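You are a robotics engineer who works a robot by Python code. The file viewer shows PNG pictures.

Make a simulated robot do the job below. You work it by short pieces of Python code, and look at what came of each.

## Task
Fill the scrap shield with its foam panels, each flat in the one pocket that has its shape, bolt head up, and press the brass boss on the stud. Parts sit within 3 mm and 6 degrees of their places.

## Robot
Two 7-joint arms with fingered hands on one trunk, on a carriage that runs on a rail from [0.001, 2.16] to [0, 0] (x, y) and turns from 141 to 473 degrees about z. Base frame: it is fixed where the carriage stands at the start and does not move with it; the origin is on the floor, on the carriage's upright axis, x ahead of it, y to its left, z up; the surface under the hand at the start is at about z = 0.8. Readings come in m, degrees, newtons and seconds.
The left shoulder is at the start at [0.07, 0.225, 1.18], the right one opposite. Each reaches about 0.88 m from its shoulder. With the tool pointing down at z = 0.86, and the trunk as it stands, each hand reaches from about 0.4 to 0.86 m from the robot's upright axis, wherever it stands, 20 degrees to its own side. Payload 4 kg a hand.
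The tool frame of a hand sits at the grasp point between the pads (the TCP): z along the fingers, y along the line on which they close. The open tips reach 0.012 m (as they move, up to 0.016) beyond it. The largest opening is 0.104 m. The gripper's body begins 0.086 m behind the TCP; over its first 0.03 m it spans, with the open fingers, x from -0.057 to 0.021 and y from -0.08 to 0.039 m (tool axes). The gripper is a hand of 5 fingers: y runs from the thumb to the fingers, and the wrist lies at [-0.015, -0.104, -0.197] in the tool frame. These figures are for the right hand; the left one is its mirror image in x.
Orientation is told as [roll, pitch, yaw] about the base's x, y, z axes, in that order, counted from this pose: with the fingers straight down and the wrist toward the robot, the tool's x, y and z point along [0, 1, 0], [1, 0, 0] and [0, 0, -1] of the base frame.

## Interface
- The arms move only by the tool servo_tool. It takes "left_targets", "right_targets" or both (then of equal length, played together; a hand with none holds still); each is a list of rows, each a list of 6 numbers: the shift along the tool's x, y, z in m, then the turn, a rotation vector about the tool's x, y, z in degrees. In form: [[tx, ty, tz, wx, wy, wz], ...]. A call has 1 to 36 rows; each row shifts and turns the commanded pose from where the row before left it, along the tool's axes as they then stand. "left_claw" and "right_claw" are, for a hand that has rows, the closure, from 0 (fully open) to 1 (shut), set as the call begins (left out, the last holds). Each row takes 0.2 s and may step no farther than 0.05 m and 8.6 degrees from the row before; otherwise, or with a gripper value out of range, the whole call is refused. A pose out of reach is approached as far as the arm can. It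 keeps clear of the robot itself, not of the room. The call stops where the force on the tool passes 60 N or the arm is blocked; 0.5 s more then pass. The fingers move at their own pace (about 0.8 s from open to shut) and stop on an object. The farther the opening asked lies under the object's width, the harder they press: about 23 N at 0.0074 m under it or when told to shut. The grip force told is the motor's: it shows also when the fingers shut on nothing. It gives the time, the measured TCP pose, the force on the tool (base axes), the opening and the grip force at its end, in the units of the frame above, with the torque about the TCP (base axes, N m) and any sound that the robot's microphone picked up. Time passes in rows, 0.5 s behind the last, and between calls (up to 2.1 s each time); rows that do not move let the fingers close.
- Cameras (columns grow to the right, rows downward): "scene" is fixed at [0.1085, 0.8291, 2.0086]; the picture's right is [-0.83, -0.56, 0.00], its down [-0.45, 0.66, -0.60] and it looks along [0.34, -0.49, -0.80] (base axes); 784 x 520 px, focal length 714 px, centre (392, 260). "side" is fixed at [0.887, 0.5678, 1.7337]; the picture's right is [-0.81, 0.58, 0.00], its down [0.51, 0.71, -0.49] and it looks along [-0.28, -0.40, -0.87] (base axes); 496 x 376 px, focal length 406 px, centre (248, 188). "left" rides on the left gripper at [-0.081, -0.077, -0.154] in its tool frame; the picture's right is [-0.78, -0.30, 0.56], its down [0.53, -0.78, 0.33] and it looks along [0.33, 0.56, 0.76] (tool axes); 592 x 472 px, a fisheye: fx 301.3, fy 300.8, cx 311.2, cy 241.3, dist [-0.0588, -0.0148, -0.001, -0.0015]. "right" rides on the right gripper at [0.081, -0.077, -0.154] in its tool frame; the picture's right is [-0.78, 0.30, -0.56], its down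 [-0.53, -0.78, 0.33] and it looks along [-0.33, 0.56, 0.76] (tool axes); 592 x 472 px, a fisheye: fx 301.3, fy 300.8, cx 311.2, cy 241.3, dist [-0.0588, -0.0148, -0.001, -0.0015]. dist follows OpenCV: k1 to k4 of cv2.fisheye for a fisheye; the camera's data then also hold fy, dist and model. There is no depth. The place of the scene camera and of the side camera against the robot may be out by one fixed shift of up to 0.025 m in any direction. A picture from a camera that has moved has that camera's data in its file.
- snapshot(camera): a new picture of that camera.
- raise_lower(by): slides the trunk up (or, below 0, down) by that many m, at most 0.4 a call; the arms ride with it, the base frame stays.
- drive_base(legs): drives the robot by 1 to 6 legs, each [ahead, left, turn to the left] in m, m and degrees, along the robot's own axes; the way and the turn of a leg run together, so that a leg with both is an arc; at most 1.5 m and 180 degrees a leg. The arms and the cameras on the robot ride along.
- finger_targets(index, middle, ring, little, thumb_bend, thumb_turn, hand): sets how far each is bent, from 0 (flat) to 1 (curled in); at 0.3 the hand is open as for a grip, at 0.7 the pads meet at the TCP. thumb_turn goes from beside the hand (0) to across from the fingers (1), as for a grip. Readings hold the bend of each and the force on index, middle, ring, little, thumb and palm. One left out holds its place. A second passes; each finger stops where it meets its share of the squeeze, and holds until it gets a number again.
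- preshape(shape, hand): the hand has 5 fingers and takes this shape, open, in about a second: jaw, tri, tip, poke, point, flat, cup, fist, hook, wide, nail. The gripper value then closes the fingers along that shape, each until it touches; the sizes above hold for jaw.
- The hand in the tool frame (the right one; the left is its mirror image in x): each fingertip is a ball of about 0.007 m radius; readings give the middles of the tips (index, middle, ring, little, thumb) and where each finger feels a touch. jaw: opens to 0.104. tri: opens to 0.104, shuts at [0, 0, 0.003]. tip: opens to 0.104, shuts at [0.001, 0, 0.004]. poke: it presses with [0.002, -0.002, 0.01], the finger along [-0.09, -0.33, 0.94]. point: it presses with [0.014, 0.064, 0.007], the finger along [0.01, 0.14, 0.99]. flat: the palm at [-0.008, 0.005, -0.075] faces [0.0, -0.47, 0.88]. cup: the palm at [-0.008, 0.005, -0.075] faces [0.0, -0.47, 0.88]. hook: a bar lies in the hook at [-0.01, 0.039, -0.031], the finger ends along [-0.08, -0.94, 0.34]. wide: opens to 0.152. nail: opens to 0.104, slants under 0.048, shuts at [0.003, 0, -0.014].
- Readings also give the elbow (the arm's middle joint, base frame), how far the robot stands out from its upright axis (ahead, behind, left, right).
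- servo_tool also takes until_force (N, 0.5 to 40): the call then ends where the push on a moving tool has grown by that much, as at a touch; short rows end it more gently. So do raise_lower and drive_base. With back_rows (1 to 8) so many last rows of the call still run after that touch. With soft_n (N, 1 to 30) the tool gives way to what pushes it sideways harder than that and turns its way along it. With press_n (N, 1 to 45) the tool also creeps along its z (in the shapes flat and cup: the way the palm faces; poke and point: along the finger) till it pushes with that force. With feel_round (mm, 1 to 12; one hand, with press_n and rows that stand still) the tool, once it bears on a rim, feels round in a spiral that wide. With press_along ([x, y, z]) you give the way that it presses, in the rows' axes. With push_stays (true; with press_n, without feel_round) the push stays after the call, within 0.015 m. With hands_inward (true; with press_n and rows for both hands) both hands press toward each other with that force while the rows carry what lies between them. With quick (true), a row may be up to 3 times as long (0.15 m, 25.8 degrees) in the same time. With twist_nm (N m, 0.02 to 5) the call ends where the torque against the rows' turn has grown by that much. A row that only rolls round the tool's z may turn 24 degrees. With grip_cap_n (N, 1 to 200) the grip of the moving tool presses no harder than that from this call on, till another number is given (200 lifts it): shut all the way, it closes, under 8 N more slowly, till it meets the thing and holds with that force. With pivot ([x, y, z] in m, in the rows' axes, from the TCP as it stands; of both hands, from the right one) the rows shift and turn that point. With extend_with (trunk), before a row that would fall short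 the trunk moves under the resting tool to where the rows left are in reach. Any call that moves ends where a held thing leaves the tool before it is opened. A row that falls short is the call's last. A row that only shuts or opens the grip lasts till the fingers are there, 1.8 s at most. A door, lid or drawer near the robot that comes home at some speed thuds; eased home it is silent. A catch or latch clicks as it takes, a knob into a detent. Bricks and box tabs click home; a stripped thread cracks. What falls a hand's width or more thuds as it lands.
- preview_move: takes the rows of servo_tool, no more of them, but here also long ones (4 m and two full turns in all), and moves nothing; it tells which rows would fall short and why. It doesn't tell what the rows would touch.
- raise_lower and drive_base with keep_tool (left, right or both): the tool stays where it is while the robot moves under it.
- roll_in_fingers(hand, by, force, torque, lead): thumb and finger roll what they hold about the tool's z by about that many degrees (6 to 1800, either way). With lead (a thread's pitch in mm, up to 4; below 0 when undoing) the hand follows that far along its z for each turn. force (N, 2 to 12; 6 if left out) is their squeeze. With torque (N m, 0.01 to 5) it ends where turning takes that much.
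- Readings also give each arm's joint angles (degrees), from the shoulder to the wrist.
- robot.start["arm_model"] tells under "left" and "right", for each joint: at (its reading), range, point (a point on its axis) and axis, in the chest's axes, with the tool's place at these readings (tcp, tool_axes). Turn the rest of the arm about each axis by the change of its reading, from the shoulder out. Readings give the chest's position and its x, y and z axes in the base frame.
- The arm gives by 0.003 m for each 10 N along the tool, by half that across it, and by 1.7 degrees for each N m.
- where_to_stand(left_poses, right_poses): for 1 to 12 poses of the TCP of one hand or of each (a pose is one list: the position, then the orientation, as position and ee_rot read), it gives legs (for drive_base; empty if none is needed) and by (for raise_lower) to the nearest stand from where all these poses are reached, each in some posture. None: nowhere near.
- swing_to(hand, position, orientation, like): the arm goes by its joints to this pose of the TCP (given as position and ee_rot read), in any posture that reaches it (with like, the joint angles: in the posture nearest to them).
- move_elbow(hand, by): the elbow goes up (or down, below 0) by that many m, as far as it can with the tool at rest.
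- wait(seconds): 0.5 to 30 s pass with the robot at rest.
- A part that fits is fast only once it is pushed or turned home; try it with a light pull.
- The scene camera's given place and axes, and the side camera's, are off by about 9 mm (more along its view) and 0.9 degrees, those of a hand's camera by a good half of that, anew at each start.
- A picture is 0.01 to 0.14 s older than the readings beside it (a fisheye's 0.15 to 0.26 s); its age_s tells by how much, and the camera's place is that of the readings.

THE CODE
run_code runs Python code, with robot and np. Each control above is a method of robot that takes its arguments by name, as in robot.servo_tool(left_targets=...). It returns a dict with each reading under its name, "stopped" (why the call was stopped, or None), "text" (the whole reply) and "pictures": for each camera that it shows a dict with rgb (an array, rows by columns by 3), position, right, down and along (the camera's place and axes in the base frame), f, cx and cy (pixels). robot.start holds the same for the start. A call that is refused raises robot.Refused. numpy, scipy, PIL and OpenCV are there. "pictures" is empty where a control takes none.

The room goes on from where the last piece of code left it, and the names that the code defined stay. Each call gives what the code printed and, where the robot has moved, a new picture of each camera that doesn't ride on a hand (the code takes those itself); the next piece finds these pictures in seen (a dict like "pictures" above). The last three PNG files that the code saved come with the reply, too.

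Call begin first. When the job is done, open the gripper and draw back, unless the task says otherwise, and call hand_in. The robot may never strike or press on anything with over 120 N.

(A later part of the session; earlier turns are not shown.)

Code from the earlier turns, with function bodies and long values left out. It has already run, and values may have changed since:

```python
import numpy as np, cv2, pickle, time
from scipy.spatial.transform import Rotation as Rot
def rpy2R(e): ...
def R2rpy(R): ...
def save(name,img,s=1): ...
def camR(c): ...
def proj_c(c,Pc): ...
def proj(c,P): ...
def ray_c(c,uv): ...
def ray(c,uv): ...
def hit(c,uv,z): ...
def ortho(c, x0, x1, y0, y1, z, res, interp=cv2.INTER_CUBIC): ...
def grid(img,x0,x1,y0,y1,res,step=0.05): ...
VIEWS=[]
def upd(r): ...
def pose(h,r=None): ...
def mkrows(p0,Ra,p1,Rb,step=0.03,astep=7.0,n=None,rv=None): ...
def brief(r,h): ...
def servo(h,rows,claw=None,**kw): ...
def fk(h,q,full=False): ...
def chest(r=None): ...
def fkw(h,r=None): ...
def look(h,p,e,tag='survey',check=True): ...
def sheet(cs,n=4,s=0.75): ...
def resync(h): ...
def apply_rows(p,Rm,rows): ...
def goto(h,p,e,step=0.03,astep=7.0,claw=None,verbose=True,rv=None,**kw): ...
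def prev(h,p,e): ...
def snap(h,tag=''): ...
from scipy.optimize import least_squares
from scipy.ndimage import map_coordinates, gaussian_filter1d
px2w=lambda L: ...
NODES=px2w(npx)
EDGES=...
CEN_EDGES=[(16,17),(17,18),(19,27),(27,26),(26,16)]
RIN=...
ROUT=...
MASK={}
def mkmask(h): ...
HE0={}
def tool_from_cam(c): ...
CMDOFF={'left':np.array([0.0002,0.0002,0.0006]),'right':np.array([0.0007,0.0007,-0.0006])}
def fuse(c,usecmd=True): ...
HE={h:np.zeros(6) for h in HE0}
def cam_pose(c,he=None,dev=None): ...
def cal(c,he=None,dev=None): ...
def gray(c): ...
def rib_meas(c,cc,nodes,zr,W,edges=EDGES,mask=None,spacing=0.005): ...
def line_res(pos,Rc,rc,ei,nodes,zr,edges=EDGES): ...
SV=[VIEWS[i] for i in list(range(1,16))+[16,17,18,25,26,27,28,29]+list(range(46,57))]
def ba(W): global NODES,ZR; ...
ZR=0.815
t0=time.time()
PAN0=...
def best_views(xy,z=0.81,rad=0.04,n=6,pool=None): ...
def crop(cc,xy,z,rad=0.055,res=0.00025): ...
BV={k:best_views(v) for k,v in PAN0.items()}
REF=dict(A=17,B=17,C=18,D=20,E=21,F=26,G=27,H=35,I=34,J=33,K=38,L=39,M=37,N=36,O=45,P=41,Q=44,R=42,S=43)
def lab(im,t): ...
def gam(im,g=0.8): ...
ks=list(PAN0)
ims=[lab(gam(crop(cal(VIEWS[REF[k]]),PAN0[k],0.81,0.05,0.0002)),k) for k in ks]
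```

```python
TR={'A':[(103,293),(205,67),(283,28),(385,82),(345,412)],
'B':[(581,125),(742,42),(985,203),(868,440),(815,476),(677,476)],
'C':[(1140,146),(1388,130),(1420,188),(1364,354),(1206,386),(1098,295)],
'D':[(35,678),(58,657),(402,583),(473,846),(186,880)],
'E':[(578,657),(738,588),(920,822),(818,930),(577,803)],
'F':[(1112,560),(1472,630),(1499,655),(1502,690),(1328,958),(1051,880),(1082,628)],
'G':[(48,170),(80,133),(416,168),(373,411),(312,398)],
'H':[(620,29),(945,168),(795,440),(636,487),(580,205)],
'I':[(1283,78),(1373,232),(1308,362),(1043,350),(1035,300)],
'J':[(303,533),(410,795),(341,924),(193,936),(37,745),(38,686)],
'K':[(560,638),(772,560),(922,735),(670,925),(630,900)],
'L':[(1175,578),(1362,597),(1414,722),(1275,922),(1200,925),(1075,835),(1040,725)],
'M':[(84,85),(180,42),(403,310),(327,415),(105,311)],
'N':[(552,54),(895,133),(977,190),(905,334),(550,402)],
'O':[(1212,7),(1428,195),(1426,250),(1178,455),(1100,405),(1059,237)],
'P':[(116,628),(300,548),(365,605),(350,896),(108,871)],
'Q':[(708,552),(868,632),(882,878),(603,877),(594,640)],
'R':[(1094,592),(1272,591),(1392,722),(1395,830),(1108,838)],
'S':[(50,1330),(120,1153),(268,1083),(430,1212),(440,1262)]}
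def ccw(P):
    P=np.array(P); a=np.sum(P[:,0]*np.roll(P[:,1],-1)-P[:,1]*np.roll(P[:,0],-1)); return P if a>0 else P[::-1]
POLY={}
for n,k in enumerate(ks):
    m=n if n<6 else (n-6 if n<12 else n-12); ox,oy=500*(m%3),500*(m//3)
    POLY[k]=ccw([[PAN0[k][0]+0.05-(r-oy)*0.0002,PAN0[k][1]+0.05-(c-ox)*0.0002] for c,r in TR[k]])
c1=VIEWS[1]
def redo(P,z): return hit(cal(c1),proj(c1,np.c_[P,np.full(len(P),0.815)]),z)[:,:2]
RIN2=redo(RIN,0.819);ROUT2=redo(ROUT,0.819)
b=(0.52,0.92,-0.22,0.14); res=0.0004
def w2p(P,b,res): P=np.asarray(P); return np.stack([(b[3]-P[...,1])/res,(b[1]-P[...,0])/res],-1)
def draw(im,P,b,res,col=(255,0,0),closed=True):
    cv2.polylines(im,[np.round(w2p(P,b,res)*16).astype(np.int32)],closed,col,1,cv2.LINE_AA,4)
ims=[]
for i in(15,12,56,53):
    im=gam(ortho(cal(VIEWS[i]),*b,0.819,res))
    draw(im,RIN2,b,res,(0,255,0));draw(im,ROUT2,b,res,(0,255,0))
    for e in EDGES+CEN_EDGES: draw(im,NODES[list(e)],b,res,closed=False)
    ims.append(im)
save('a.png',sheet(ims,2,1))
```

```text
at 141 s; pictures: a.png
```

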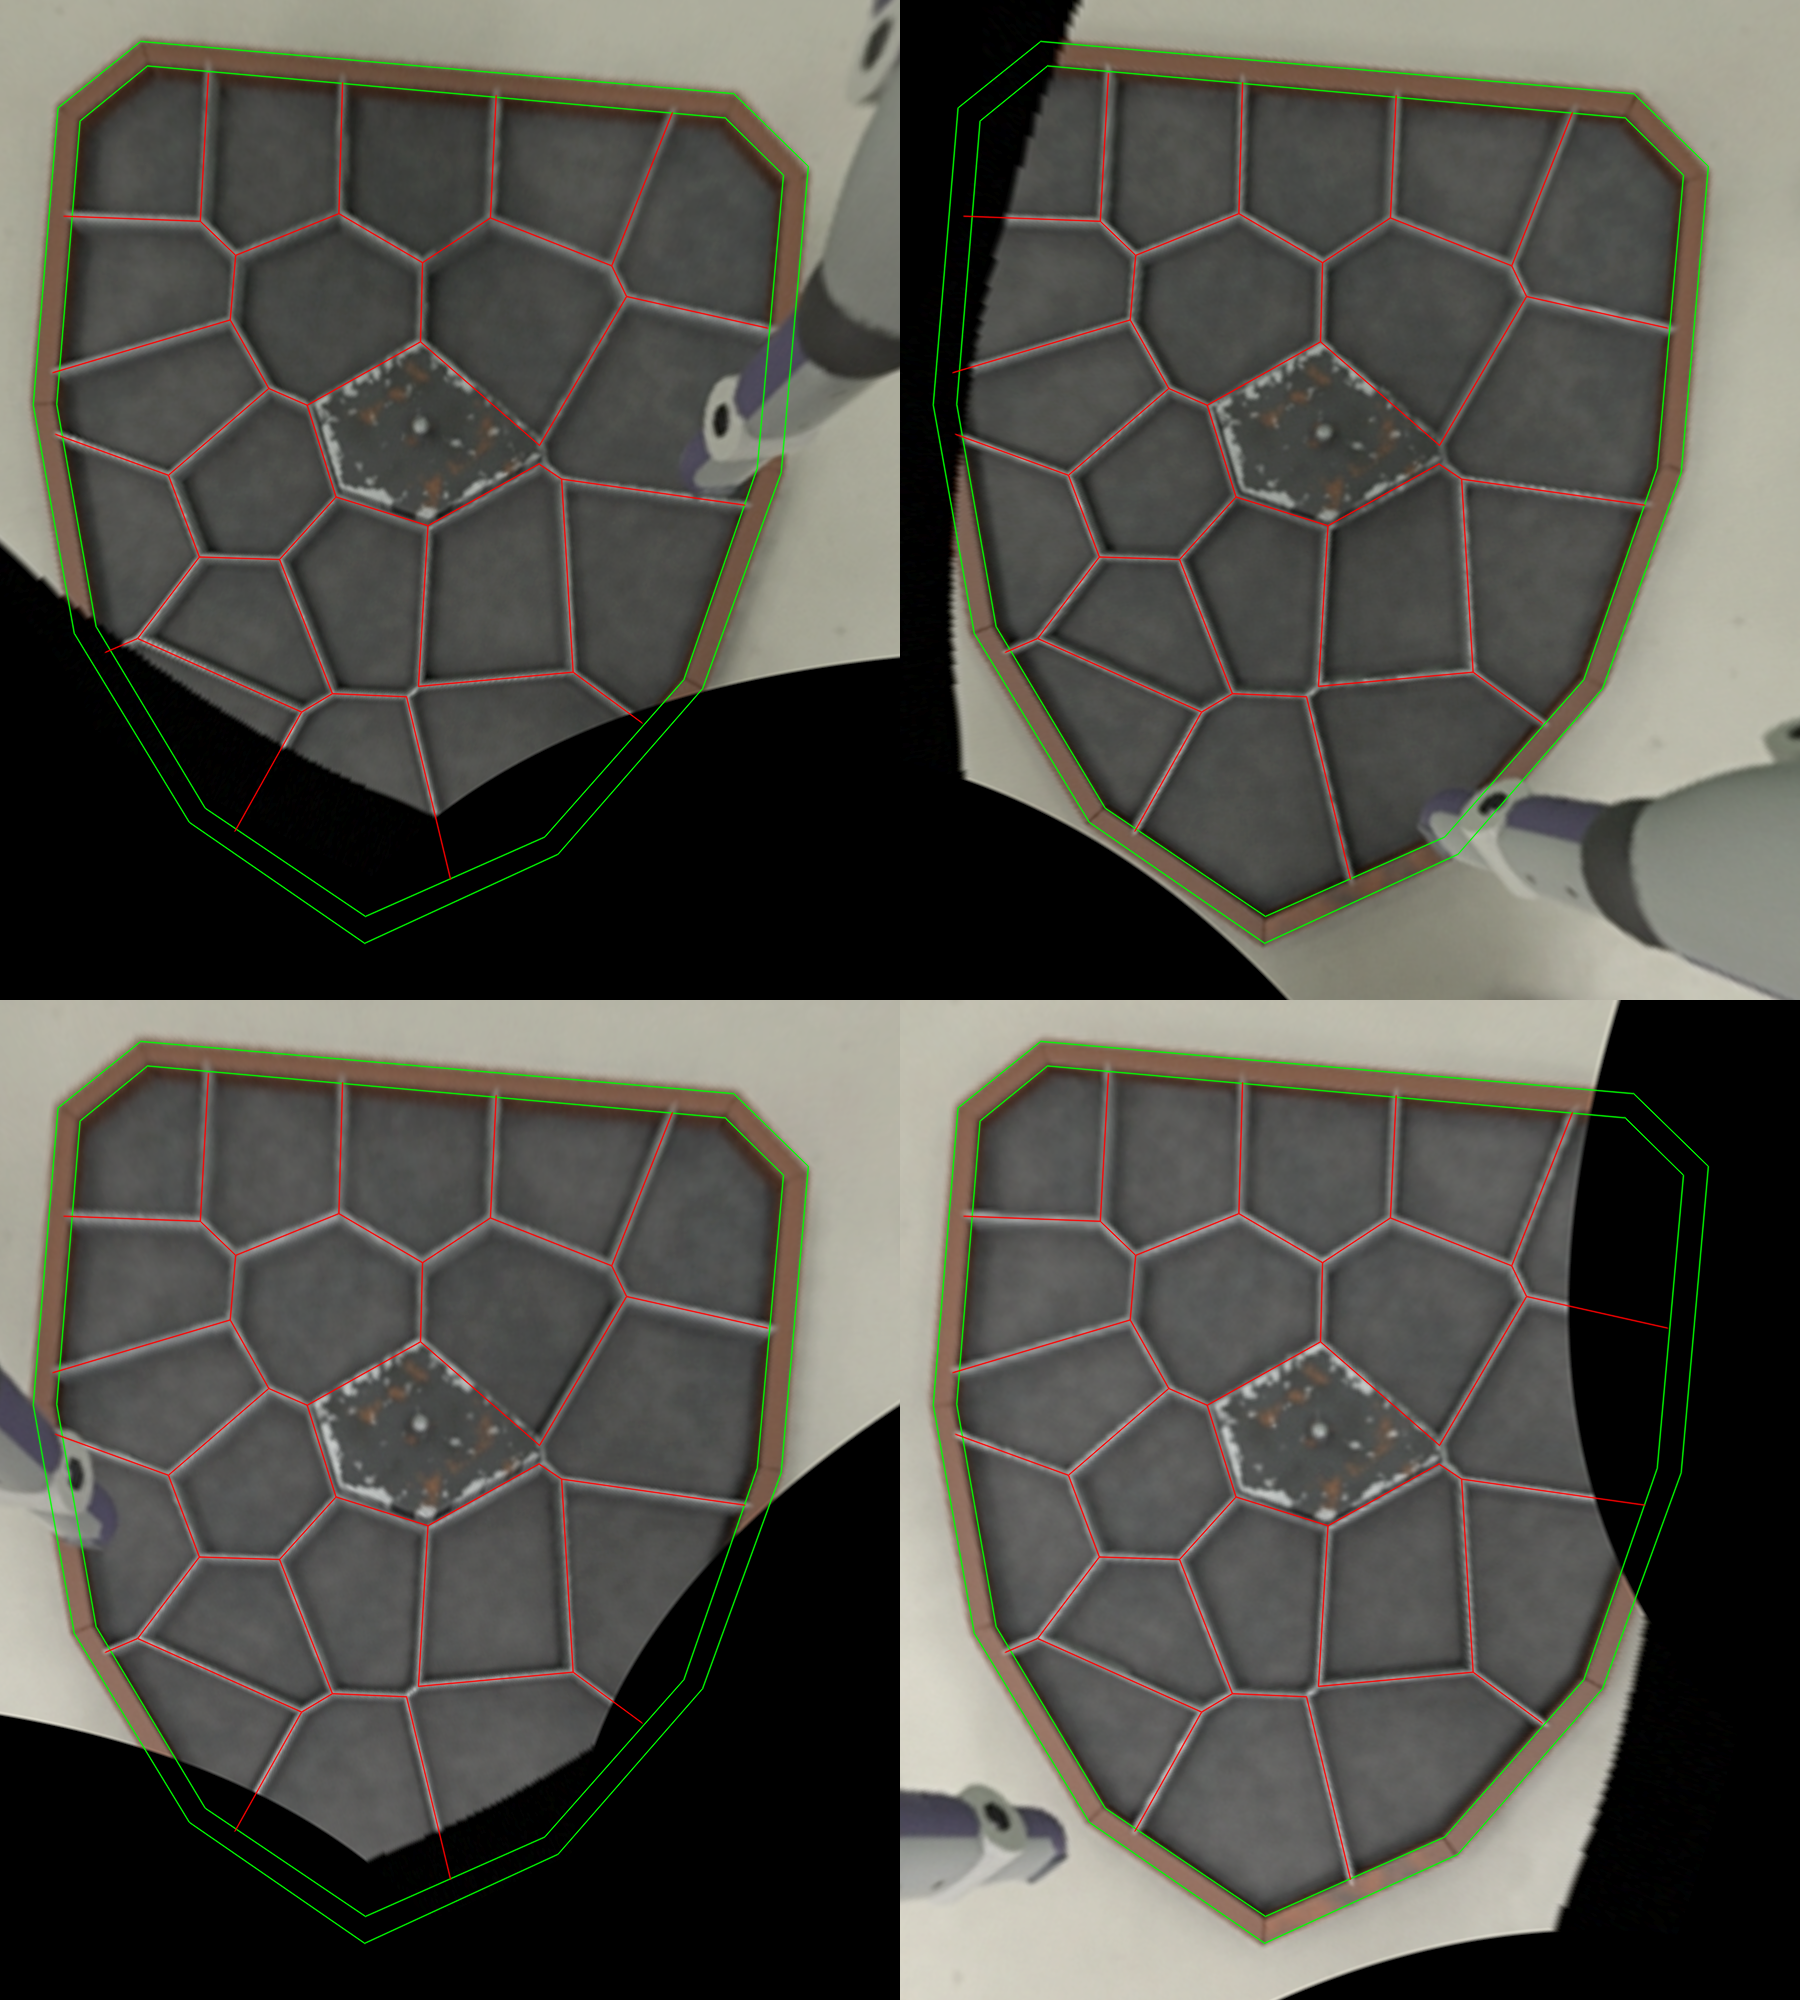

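```python
def edge_meas(c,cc,P,z,inner,W=0.003):
    # top edges of rim where they are not followed by a visible side wall
    out=[];s=np.arange(-W,W+1e-9,0.0001);cen=P.mean(0);rgb=c['rgb'].astype(np.float32)
    g=rgb[...,0] if inner else rgb[...,1]
    for ei in range(len(P)):
        a,bb=P[ei],P[(ei+1)%len(P)];Ln=np.linalg.norm(bb-a);u=(bb-a)/Ln;n=np.array([-u[1],u[0]])
        if n@(a-cen)<0:n=-n
        for t in np.arange(0.006,Ln-0.006,0.004):
            q=a+u*t;d=cc['position']-np.r_[q,z]
            if np.linalg.norm(d)>0.34: continue
            if not inner and d[:2]@n>-0.005: continue
            if inner and np.min(np.linalg.norm(NODES-q,axis=1))<0.007: continue
            pts=q+s[:,None,None]*n+np.array([-0.001,0,0.001])[None,:,None]*u
            uv=proj(cc,np.concatenate([pts,np.full(pts.shape[:2]+(1,),z)],-1));ui=np.round(uv).astype(int)
            if ui.min()<0 or ui[...,0].max()>591 or ui[...,1].max()>471 or not MASK[c['hand']][ui[...,1],ui[...,0]].all(): continue
            pr=map_coordinates(g,[uv[...,1],uv[...,0]],order=1).mean(1);dp=gaussian_filter1d(pr,4,order=1);k=dp.argmax()
            if k<4 or k>len(s)-5 or dp[k]<1: continue
            out.append((ei,*proj(cc,np.r_[q+n*s[k],z])))
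    return np.array(out).reshape(-1,3)
RE=[(i,(i+1)%11) for i in range(11)]
ZRIM=0.8195
for it in range(2):
    D=[]
    for c in SV:
        cc=cal(c)
        for inner,P in((1,RIN2),(0,ROUT2)):
            m=edge_meas(c,cc,P,ZRIM,inner)
            if len(m): D.append((inner,cc['position'],camR(cc),ray_c(c,m[:,1:]),m[:,0].astype(int)))
    def f(x):
        return np.concatenate([line_res(p,Rc,rc,ei,(x[1:23] if inner else x[23:]).reshape(-1,2),x[0],RE) for inner,p,Rc,rc,ei in D])*1000
    s=least_squares(f,np.r_[ZRIM,RIN2.ravel(),ROUT2.ravel()],loss='cauchy',f_scale=0.3,x_scale=1e-3)
    ZRIM=s.x[0];RIN2=s.x[1:23].reshape(-1,2);ROUT2=s.x[23:].reshape(-1,2);print(ZRIM,np.median(abs(s.fun)),len(s.fun))
print(RIN2.round(4),np.linalg.norm(np.roll(RIN2,-1,0)-RIN2,axis=1).round(4),np.linalg.norm(ROUT2-RIN2,axis=1).round(4))
def inter(a,b,c,d):
    t=np.linalg.solve(np.c_[b-a,c-d],c-a)[0];return a+t*(b-a)
RIMN={0:(5,0),1:(7,0),2:(9,0),3:(10,0),4:(5,9),12:(11,2),14:(13,9),21:(20,3),22:(23,8),29:(28,7),35:(34,4),36:(30,6),37:(32,5)}
for n,(m,e) in RIMN.items(): NODES[n]=inter(NODES[m],NODES[n],RIN2[e],RIN2[(e+1)%11])
PK={1:[4,5,0,'r0','r10'],2:[0,5,6,7,1],3:[1,7,8,9,2],4:[2,9,10,3],5:[3,10,11,12,'r2','r1'],6:[4,14,13,6,5],7:[6,13,15,16,17,8,7],8:[8,17,18,11,10,9],9:[11,18,19,20,21,'r3',12],10:[14,'r9',22,23,15,13],11:[15,23,24,25,26,16],12:[22,'r8',29,28,24,23],13:[24,28,30,31,25],14:[25,31,32,33,27,26],15:[27,33,34,20,19],16:[20,34,35,'r4',21],17:[29,'r7',36,30,28],18:[30,36,'r6',37,32,31],19:[32,37,'r5',35,34,33]}
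POCK={k:ccw([RIN2[int(n[1:])] if isinstance(n,str) else NODES[n] for n in v]) for k,v in PK.items()}
def centroid(P):
    x,y=P.T;x1,y1=np.roll(x,-1),np.roll(y,-1);cr=x*y1-x1*y;A=cr.sum()/2
    return np.array([((x+x1)*cr).sum(),((y+y1)*cr).sum()])/(6*A),A
def rot2(a): return np.array([[np.cos(a),-np.sin(a)],[np.sin(a),np.cos(a)]])
def normals(P):
    u=np.roll(P,-1,0)-P;L_=np.linalg.norm(u,axis=1);u=u/L_[:,None];n=np.c_[u[:,1],-u[:,0]];return n,(n*P).sum(1),L_
def samp(P,ds=0.002):
    o=[]
    for a,bb in zip(P,np.roll(P,-1,0)):
        n=max(1,int(np.linalg.norm(bb-a)/ds));o+=[a+(bb-a)*(i+0.5)/n for i in range(n)]
    return np.array(o+list(P))
def gaps(S,Q): 
    n,d,_=normals(Q);return (d-S@n.T).min(1)
def match(P,Q,g0=None,a0=None):
    cp,_=centroid(P);cq,_=centroid(Q);S=samp(P)-cp;res=[]
    if a0 is None:
        angs=np.radians(np.arange(0,360,3));sc=np.array([np.sqrt(np.mean((gaps(S@rot2(a).T+cq,Q)-0.0025)**2)) for a in angs])
        loc=[i for i in range(len(sc)) if sc[i]<=sc[i-1] and sc[i]<=sc[(i+1)%len(sc)]];loc=sorted(loc,key=lambda i:sc[i])[:2];a0s=angs[loc]
    else:a0s=[a0]
    for a in a0s:
        s=least_squares(lambda x:(gaps(S@rot2(x[0]).T+cq+x[1:3],Q)-(x[3] if g0 is None else g0))*1000,[a,0,0,0.0025],x_scale=[0.03,1e-3,1e-3,1e-3])
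        res.append((np.sqrt(np.mean(s.fun**2)),(np.degrees(s.x[0])+180)%360-180,cq+s.x[1:3],s.x[3]))
    return sorted(res,key=lambda r:r[0])
COST=np.zeros((19,19));MM={}
for i,k in enumerate(ks):
    for j in range(19):
        MM[k,j+1]=match(POLY[k],POCK[j+1],0.0025);COST[i,j]=MM[k,j+1][0][0]
from scipy.optimize import linear_sum_assignment
ii,jj=linear_sum_assignment(COST);ASG={}
for i,j in zip(ii,jj):
    k=ks[i];ASG[k]=j+1;m=MM[k,j+1];o=np.argsort(COST[i]);fr=match(POLY[k],POCK[j+1],None,np.radians(m[0][1]))[0]
    print(k,j+1,'rms %.2f ang %.1f'%m[0][:2],'2nd rot %.2f'%m[1][0],'best pockets',[(int(x+1),round(COST[i,x],2)) for x in o[:3]],'free gap %.2f rms %.2f'%(fr[3]*1000,fr[0]),m[0][2].round(3))
```

```text
0.8188199305421789 0.16283243336177694 5295
0.8188183227026592 0.19037916133452049 5246
[[ 0.8947  0.081 ]
 [ 0.8743 -0.1501]
 [ 0.8477 -0.174 ]
 [ 0.7343 -0.1643]
 [ 0.6496 -0.1339]
 [ 0.5854 -0.0773]
 [ 0.5521 -0.0058]
 [ 0.5969  0.0586]
 [ 0.6699  0.1032]
 [ 0.7587  0.1188]
 [ 0.8725  0.1089]] [0.232  0.0358 0.1139 0.09   0.0855 0.0789 0.0785 0.0855 0.0901 0.1142
 0.0357] [0.0106 0.0106 0.0109 0.0098 0.0097 0.0099 0.0111 0.0099 0.0097 0.0097
 0.0107]
A 6 rms 0.55 ang -67.4 2nd rot 4.91 best pockets [(6, np.float64(0.55)), (2, np.float64(2.93)), (14, np.float64(3.27))] free gap 2.76 rms 0.49 [0.806 0.084]
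B 18 rms 0.78 ang 177.9 2nd rot 4.72 best pockets [(18, np.float64(0.78)), (19, np.float64(3.65)), (9, np.float64(4.08))] free gap 1.90 rms 0.49 [ 0.598 -0.001]
C 11 rms 0.37 ang 36.9 2nd rot 2.81 best pockets [(11, np.float64(0.37)), (6, np.float64(2.79)), (4, np.float64(2.95))] free gap 2.81 rms 0.19 [0.727 0.038]
D 15 rms 1.11 ang -98.5 2nd rot 3.82 best pockets [(15, np.float64(1.11)), (2, np.float64(3.61)), (16, np.float64(4.32))] free gap 3.50 rms 0.48 [ 0.686 -0.059]
E 14 rms 0.90 ang -41.5 2nd rot 4.12 best pockets [(14, np.float64(0.9)), (6, np.float64(2.65)), (10, np.float64(3.39))] free gap 3.21 rms 0.56 [ 0.681 -0.005]
F 9 rms 0.67 ang -176.9 2nd rot 4.90 best pockets [(9, np.float64(0.67)), (8, np.float64(5.0)), (18, np.float64(5.16))] free gap 2.41 rms 0.67 [ 0.757 -0.127]
G 17 rms 0.55 ang -18.1 2nd rot 6.79 best pockets [(17, np.float64(0.55)), (12, np.float64(2.93)), (13, np.float64(3.88))] free gap 2.03 rms 0.29 [0.629 0.057]
H 19 rms 0.47 ang 126.6 2nd rot 4.73 best pockets [(19, np.float64(0.47)), (16, np.float64(2.74)), (18, np.float64(3.22))] free gap 2.73 rms 0.41 [ 0.617 -0.065]
I 13 rms 0.42 ang 114.0 2nd rot 4.68 best pockets [(13, np.float64(0.42)), (12, np.float64(2.21)), (17, np.float64(2.83))] free gap 2.90 rms 0.13 [0.669 0.043]
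J 8 rms 0.83 ang -151.7 2nd rot 3.86 best pockets [(8, np.float64(0.83)), (7, np.float64(2.4)), (5, np.float64(2.83))] free gap 3.19 rms 0.48 [ 0.793 -0.066]
K 4 rms 0.84 ang 139.1 2nd rot 3.31 best pockets [(4, np.float64(0.84)), (3, np.float64(2.84)), (2, np.float64(2.94))] free gap 2.06 rms 0.71 [ 0.853 -0.089]
L 7 rms 0.39 ang -24.9 2nd rot 2.77 best pockets [(7, np.float64(0.39)), (8, np.float64(2.51)), (15, np.float64(3.05))] free gap 2.73 rms 0.31 [0.798 0.01 ]
M 10 rms 0.52 ang 66.3 2nd rot 4.59 best pockets [(10, np.float64(0.52)), (12, np.float64(3.41)), (14, np.float64(3.75))] free gap 2.78 rms 0.43 [0.761 0.077]
N 16 rms 0.42 ang -97.5 2nd rot 7.30 best pockets [(16, np.float64(0.42)), (19, np.float64(3.08)), (5, np.float64(3.68))] free gap 2.46 rms 0.42 [ 0.686 -0.116]
O 5 rms 0.46 ang -151.7 2nd rot 5.24 best pockets [(5, np.float64(0.46)), (19, np.float64(2.75)), (16, np.float64(2.84))] free gap 2.13 rms 0.27 [ 0.83  -0.142]
P 2 rms 0.26 ang 179.9 2nd rot 3.49 best pockets [(2, np.float64(0.26)), (4, np.float64(2.8)), (6, np.float64(3.02))] free gap 2.56 rms 0.25 [0.858 0.032]
Q 3 rms 0.41 ang 175.2 2nd rot 3.17 best pockets [(3, np.float64(0.41)), (4, np.float64(2.8)), (7, np.float64(2.89))] free gap 2.48 rms 0.41 [ 0.854 -0.026]
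R 1 rms 0.87 ang 85.5 2nd rot 4.53 best pockets [(1, np.float64(0.87)), (2, np.float64(2.77)), (11, np.float64(2.94))] free gap 1.70 rms 0.36 [0.861 0.083]
S 12 rms 0.79 ang -89.3 2nd rot 5.69 best pockets [(12, np.float64(0.79)), (17, np.float64(2.71)), (13, np.float64(2.71))] free gap 3.10 rms 0.52 [0.704 0.09 ]
at 141 s; pictures: none, as the robot has not moved
```

```python
from scipy.ndimage import gaussian_filter
def fimg(c,sig=0.6):
    key='f%.1f'%sig
    if key not in c: c[key]=np.stack([gaussian_filter(c['rgb'][...,i].astype(np.float32),sig) for i in range(3)],-1)
    return c[key]
def sample(img,uv): return np.stack([map_coordinates(img[...,i],[uv[:,1],uv[:,0]],order=1,mode='nearest') for i in range(3)],-1)
def inmask(m,uv):
    ui=np.round(uv).astype(int);ok=(ui[:,0]>=0)&(ui[:,0]<592)&(ui[:,1]>=0)&(ui[:,1]<472)
    o=np.zeros(len(uv),bool);o[ok]=m[ui[ok,1],ui[ok,0]];return o
def segdist(P,a,b):
    d=b-a;t=np.clip((P-a)@d/(d@d+1e-12),0,1);return np.linalg.norm(P-a-t[:,None]*d,axis=1)
def bolt_shadow(P2,bolt,campos,zt,hb=0.0105,r=0.0115):
    k=hb/(campos[2]-zt-hb);top=bolt+(bolt-campos[:2])*k
    return segdist(P2,bolt,top)<r
def mk_template(c,poly,zt,bolt=None,mask=None,er=0.0008,ds=0.0005):
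    cc=cal(c);lo=poly.min(0);hi=poly.max(0)
    X,Y=np.meshgrid(np.arange(lo[0],hi[0],ds),np.arange(lo[1],hi[1],ds));P=np.c_[X.ravel(),Y.ravel()]
    P=P[gaps(P,poly)>er]
    if bolt is not None: P=P[~bolt_shadow(P,bolt,cc['position'],zt)]
    uv=proj(cc,np.c_[P,np.full(len(P),zt)]);ok=inmask(MASK[c['hand']] if mask is None else mask,uv)
    return P[ok],sample(fimg(c),uv[ok])
def photo_res(T,V,P):
    # remove gain (with linear/quadratic shading) and offset
    p=(P-P.mean(0))/0.03;B=np.c_[np.ones(len(p)),p,p**2,p[:,0]*p[:,1]]
    out=[]
    for i in range(3):
        A=np.c_[B*T[:,i:i+1]/100,B[:,:3]];co=np.linalg.lstsq(A,V[:,i],rcond=None)[0];out.append(V[:,i]-A@co)
    return np.concatenate(out)
def align2d(c,P,T,zt,bolt=None,x0=(0,0,0),mask=None,search=0.002,cc=None):
    cc=cc or cal(c);cen=P.mean(0) if bolt is None else bolt;img=fimg(c);mask=MASK[c['hand']] if mask is None else mask
    tf=lambda x,P:(P-cen)@rot2(x[2]).T+cen+x[:2]
    x0=np.array(x0,float);Pw=tf(x0,P)
    ok=inmask(mask,proj(cc,np.c_[Pw,np.full(len(P),zt)]))
    if bolt is not None: ok&=~bolt_shadow(Pw,bolt+x0[:2],cc['position'],zt)
    if ok.sum()<800: return None
    P=P[ok];T=T[ok]
    def f(x,st=1): return photo_res(T[::st],sample(img,proj(cc,np.c_[tf(x,P[::st]),np.full(len(P[::st]),zt)])),P[::st])
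    if search>0:
        g=np.arange(-search,search+1e-9,0.001);cand=[x0+[a,b,0] for a in g for b in g]
        x0=min(cand,key=lambda x:np.mean(f(x,5)**2))
    s=least_squares(lambda y:f(x0+y*[1e-3,1e-3,0.03]),np.zeros(3),jac='3-point',diff_step=None,loss='soft_l1',f_scale=6,max_nfev=15) if False else None
    y=x0.copy();hs=np.array([1e-4,1e-4,0.004])
    for it in range(8):
        r0=f(y);J=np.stack([(f(y+np.eye(3)[i]*hs[i])-f(y-np.eye(3)[i]*hs[i]))/(2*hs[i]) for i in range(3)],1)
        w=1/(1+(r0/10)**2);dy=-np.linalg.solve(J.T@(J*w[:,None]),J.T@(w*r0));y=y+dy
        if np.abs(dy/hs).max()<0.1:break
    return y,np.sqrt(np.mean(f(y)**2)),ok.mean()
CEN={k:centroid(POLY[k])[0] for k in ks}
OBS={}
for k in ks:
    c=VIEWS[REF[k]];P,T=mk_template(c,POLY[k],0.81,CEN[k]);o=[]
    for i in best_views(CEN[k],rad=0.022,n=7):
        r=align2d(VIEWS[i],P,T,0.81,CEN[k],search=0.003)
        if r is not None:o.append((i,)+r)
    OBS[k]=o
    A=[];B=[]
    for i,y,e,fr in o:
        d=np.r_[CEN[k],0.81]-cal(VIEWS[i])['position'];t=d[:2]/-d[2]
        A+=[[1,0,t[0]],[0,1,t[1]]];B+=list(y[:2])
    A=np.array(A);B=np.array(B);x=np.linalg.lstsq(A,B,rcond=None)[0]
    print(k,'dz %.1f'%(x[2]*1000),'res',np.round(np.std(B-A@x)*1000,2),[(i,round(e,1)) for i,y,e,fr in o])
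```

```text
A dz 1.8 res 0.4 [(25, np.float64(2.6)), (17, np.float64(0.0)), (16, np.float64(2.3)), (24, np.float64(3.3)), (18, np.float64(3.1)), (9, np.float64(3.7)), (8, np.float64(4.1))]
B dz 1.4 res 0.3 [(17, np.float64(0.0)), (16, np.float64(2.5)), (18, np.float64(2.5)), (24, np.float64(3.6)), (19, np.float64(3.6)), (23, np.float64(4.8)), (9, np.float64(4.5))]
C dz 0.8 res 0.46 [(19, np.float64(2.3)), (18, np.float64(0.0)), (23, np.float64(2.7)), (20, np.float64(4.3)), (24, np.float64(2.1)), (22, np.float64(6.1)), (1, np.float64(5.4))]
D dz 0.9 res 0.57 [(20, np.float64(0.0)), (19, np.float64(3.7)), (22, np.float64(5.3)), (21, np.float64(4.9)), (11, np.float64(8.6)), (31, np.float64(8.3))]
E dz 0.9 res 0.42 [(21, np.float64(0.0)), (20, np.float64(2.4)), (30, np.float64(7.4)), (11, np.float64(6.0))]
F dz 0.7 res 0.3 [(26, np.float64(0.0)), (23, np.float64(2.4)), (22, np.float64(2.5)), (20, np.float64(3.0)), (28, np.float64(2.2)), (21, np.float64(4.0)), (29, np.float64(3.9))]
G dz 1.1 res 0.27 [(27, np.float64(0.0)), (28, np.float64(4.7)), (26, np.float64(2.2)), (35, np.float64(3.4)), (9, np.float64(2.9)), (55, np.float64(5.1)), (10, np.float64(3.2))]
H dz -0.6 res 0.37 [(35, np.float64(0.0)), (30, np.float64(2.2)), (31, np.float64(2.2)), (34, np.float64(2.2)), (29, np.float64(2.2))]
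I dz -0.3 res 0.22 [(34, np.float64(0.0)), (35, np.float64(3.8)), (31, np.float64(3.8))]
J dz 0.9 res 0.22 [(33, np.float64(0.0)), (35, np.float64(5.8))]
K dz 1.7 res 0.29 [(39, np.float64(2.4)), (36, np.float64(2.6)), (31, np.float64(4.3)), (44, np.float64(5.2))]
L dz 1.8 res 0.48 [(39, np.float64(0.0)), (38, np.float64(3.5)), (45, np.float64(2.8)), (52, np.float64(6.8)), (31, np.float64(5.7))]
M dz 1.0 res 0.33 [(37, np.float64(0.0)), (38, np.float64(2.5)), (39, np.float64(5.0)), (40, np.float64(4.8)), (33, np.float64(4.0)), (31, np.float64(6.9))]
N dz 0.3 res 0.4 [(36, np.float64(0.0)), (37, np.float64(2.8)), (34, np.float64(4.8)), (33, np.float64(4.7)), (29, np.float64(4.7)), (30, np.float64(4.6)), (31, np.float64(5.6))]
O dz 2.2 res 0.23 [(45, np.float64(0.0)), (41, np.float64(3.3)), (42, np.float64(3.9)), (40, np.float64(4.1)), (39, np.float64(4.4)), (37, np.float64(6.5)), (38, np.float64(6.0))]
P dz 1.8 res 0.6 [(41, np.float64(0.0)), (42, np.float64(3.9)), (40, np.float64(4.2)), (39, np.float64(4.1)), (46, np.float64(4.5)), (38, np.float64(5.2)), (37, np.float64(6.3))]
Q dz 0.8 res 0.36 [(44, np.float64(0.0)), (43, np.float64(2.2)), (46, np.float64(2.9)), (45, np.float64(3.4)), (52, np.float64(4.4)), (41, np.float64(3.3)), (5, np.float64(3.7))]
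R dz 2.3 res 0.56 [(42, np.float64(0.0)), (41, np.float64(2.8)), (40, np.float64(5.6)), (39, np.float64(5.5)), (38, np.float64(7.1)), (52, np.float64(7.0)), (37, np.float64(8.1))]
S dz 1.2 res 0.43 [(44, np.float64(3.4)), (43, np.float64(0.0)), (42, np.float64(3.2)), (41, np.float64(3.3)), (45, np.float64(4.3)), (5, np.float64(4.5)), (52, np.float64(5.6))]
at 141 s; pictures: none, as the robot has not moved
```

```python
ZT=0.811
for k in ks:
    cc=cal(VIEWS[REF[k]]);POLY[k]=hit(cc,proj(cc,np.c_[POLY[k],np.full(len(POLY[k]),0.81)]),ZT)[:,:2];CEN[k]=centroid(POLY[k])[0]
FIT={k:match(POLY[k],POCK[ASG[k]],None,np.radians(MM[k,ASG[k]][0][1]))[0] for k in ks}
ax=(RIN2[0]+RIN2[1])/2-RIN2[6];SH_ANG=np.degrees(np.arctan2(ax[1],ax[0]));print(SH_ANG)
def hexa(cen,a,af=0.016): return cen+af/np.sqrt(3)*np.array([[np.cos(np.radians(a+60*i)),np.sin(np.radians(a+60*i))] for i in range(6)])
ims=[]
for k in ks:
    cc=cal(VIEWS[REF[k]]);b=(CEN[k][0]-.055,CEN[k][0]+.055,CEN[k][1]-.055,CEN[k][1]+.055);res=0.00025
    im=gam(ortho(cc,*b,ZT,res));_,a,t,g=FIT[k]
    draw(im,(POCK[ASG[k]]-t)@rot2(-np.radians(a)).T+CEN[k],b,res)
    H_=hexa(CEN[k],SH_ANG-a);H_=hit(cc,proj(cc,np.c_[H_,np.full(6,ZT+0.0085)]),ZT)[:,:2];draw(im,H_,b,res,(0,255,255))
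    ims.append(lab(im,k+' %d'%ASG[k]))
save('a.png',sheet(ims[:10],4,1));save('b.png',sheet(ims[10:],4,1))
```

```text
-4.935796506368459
at 141 s; pictures: a.png, b.png
```

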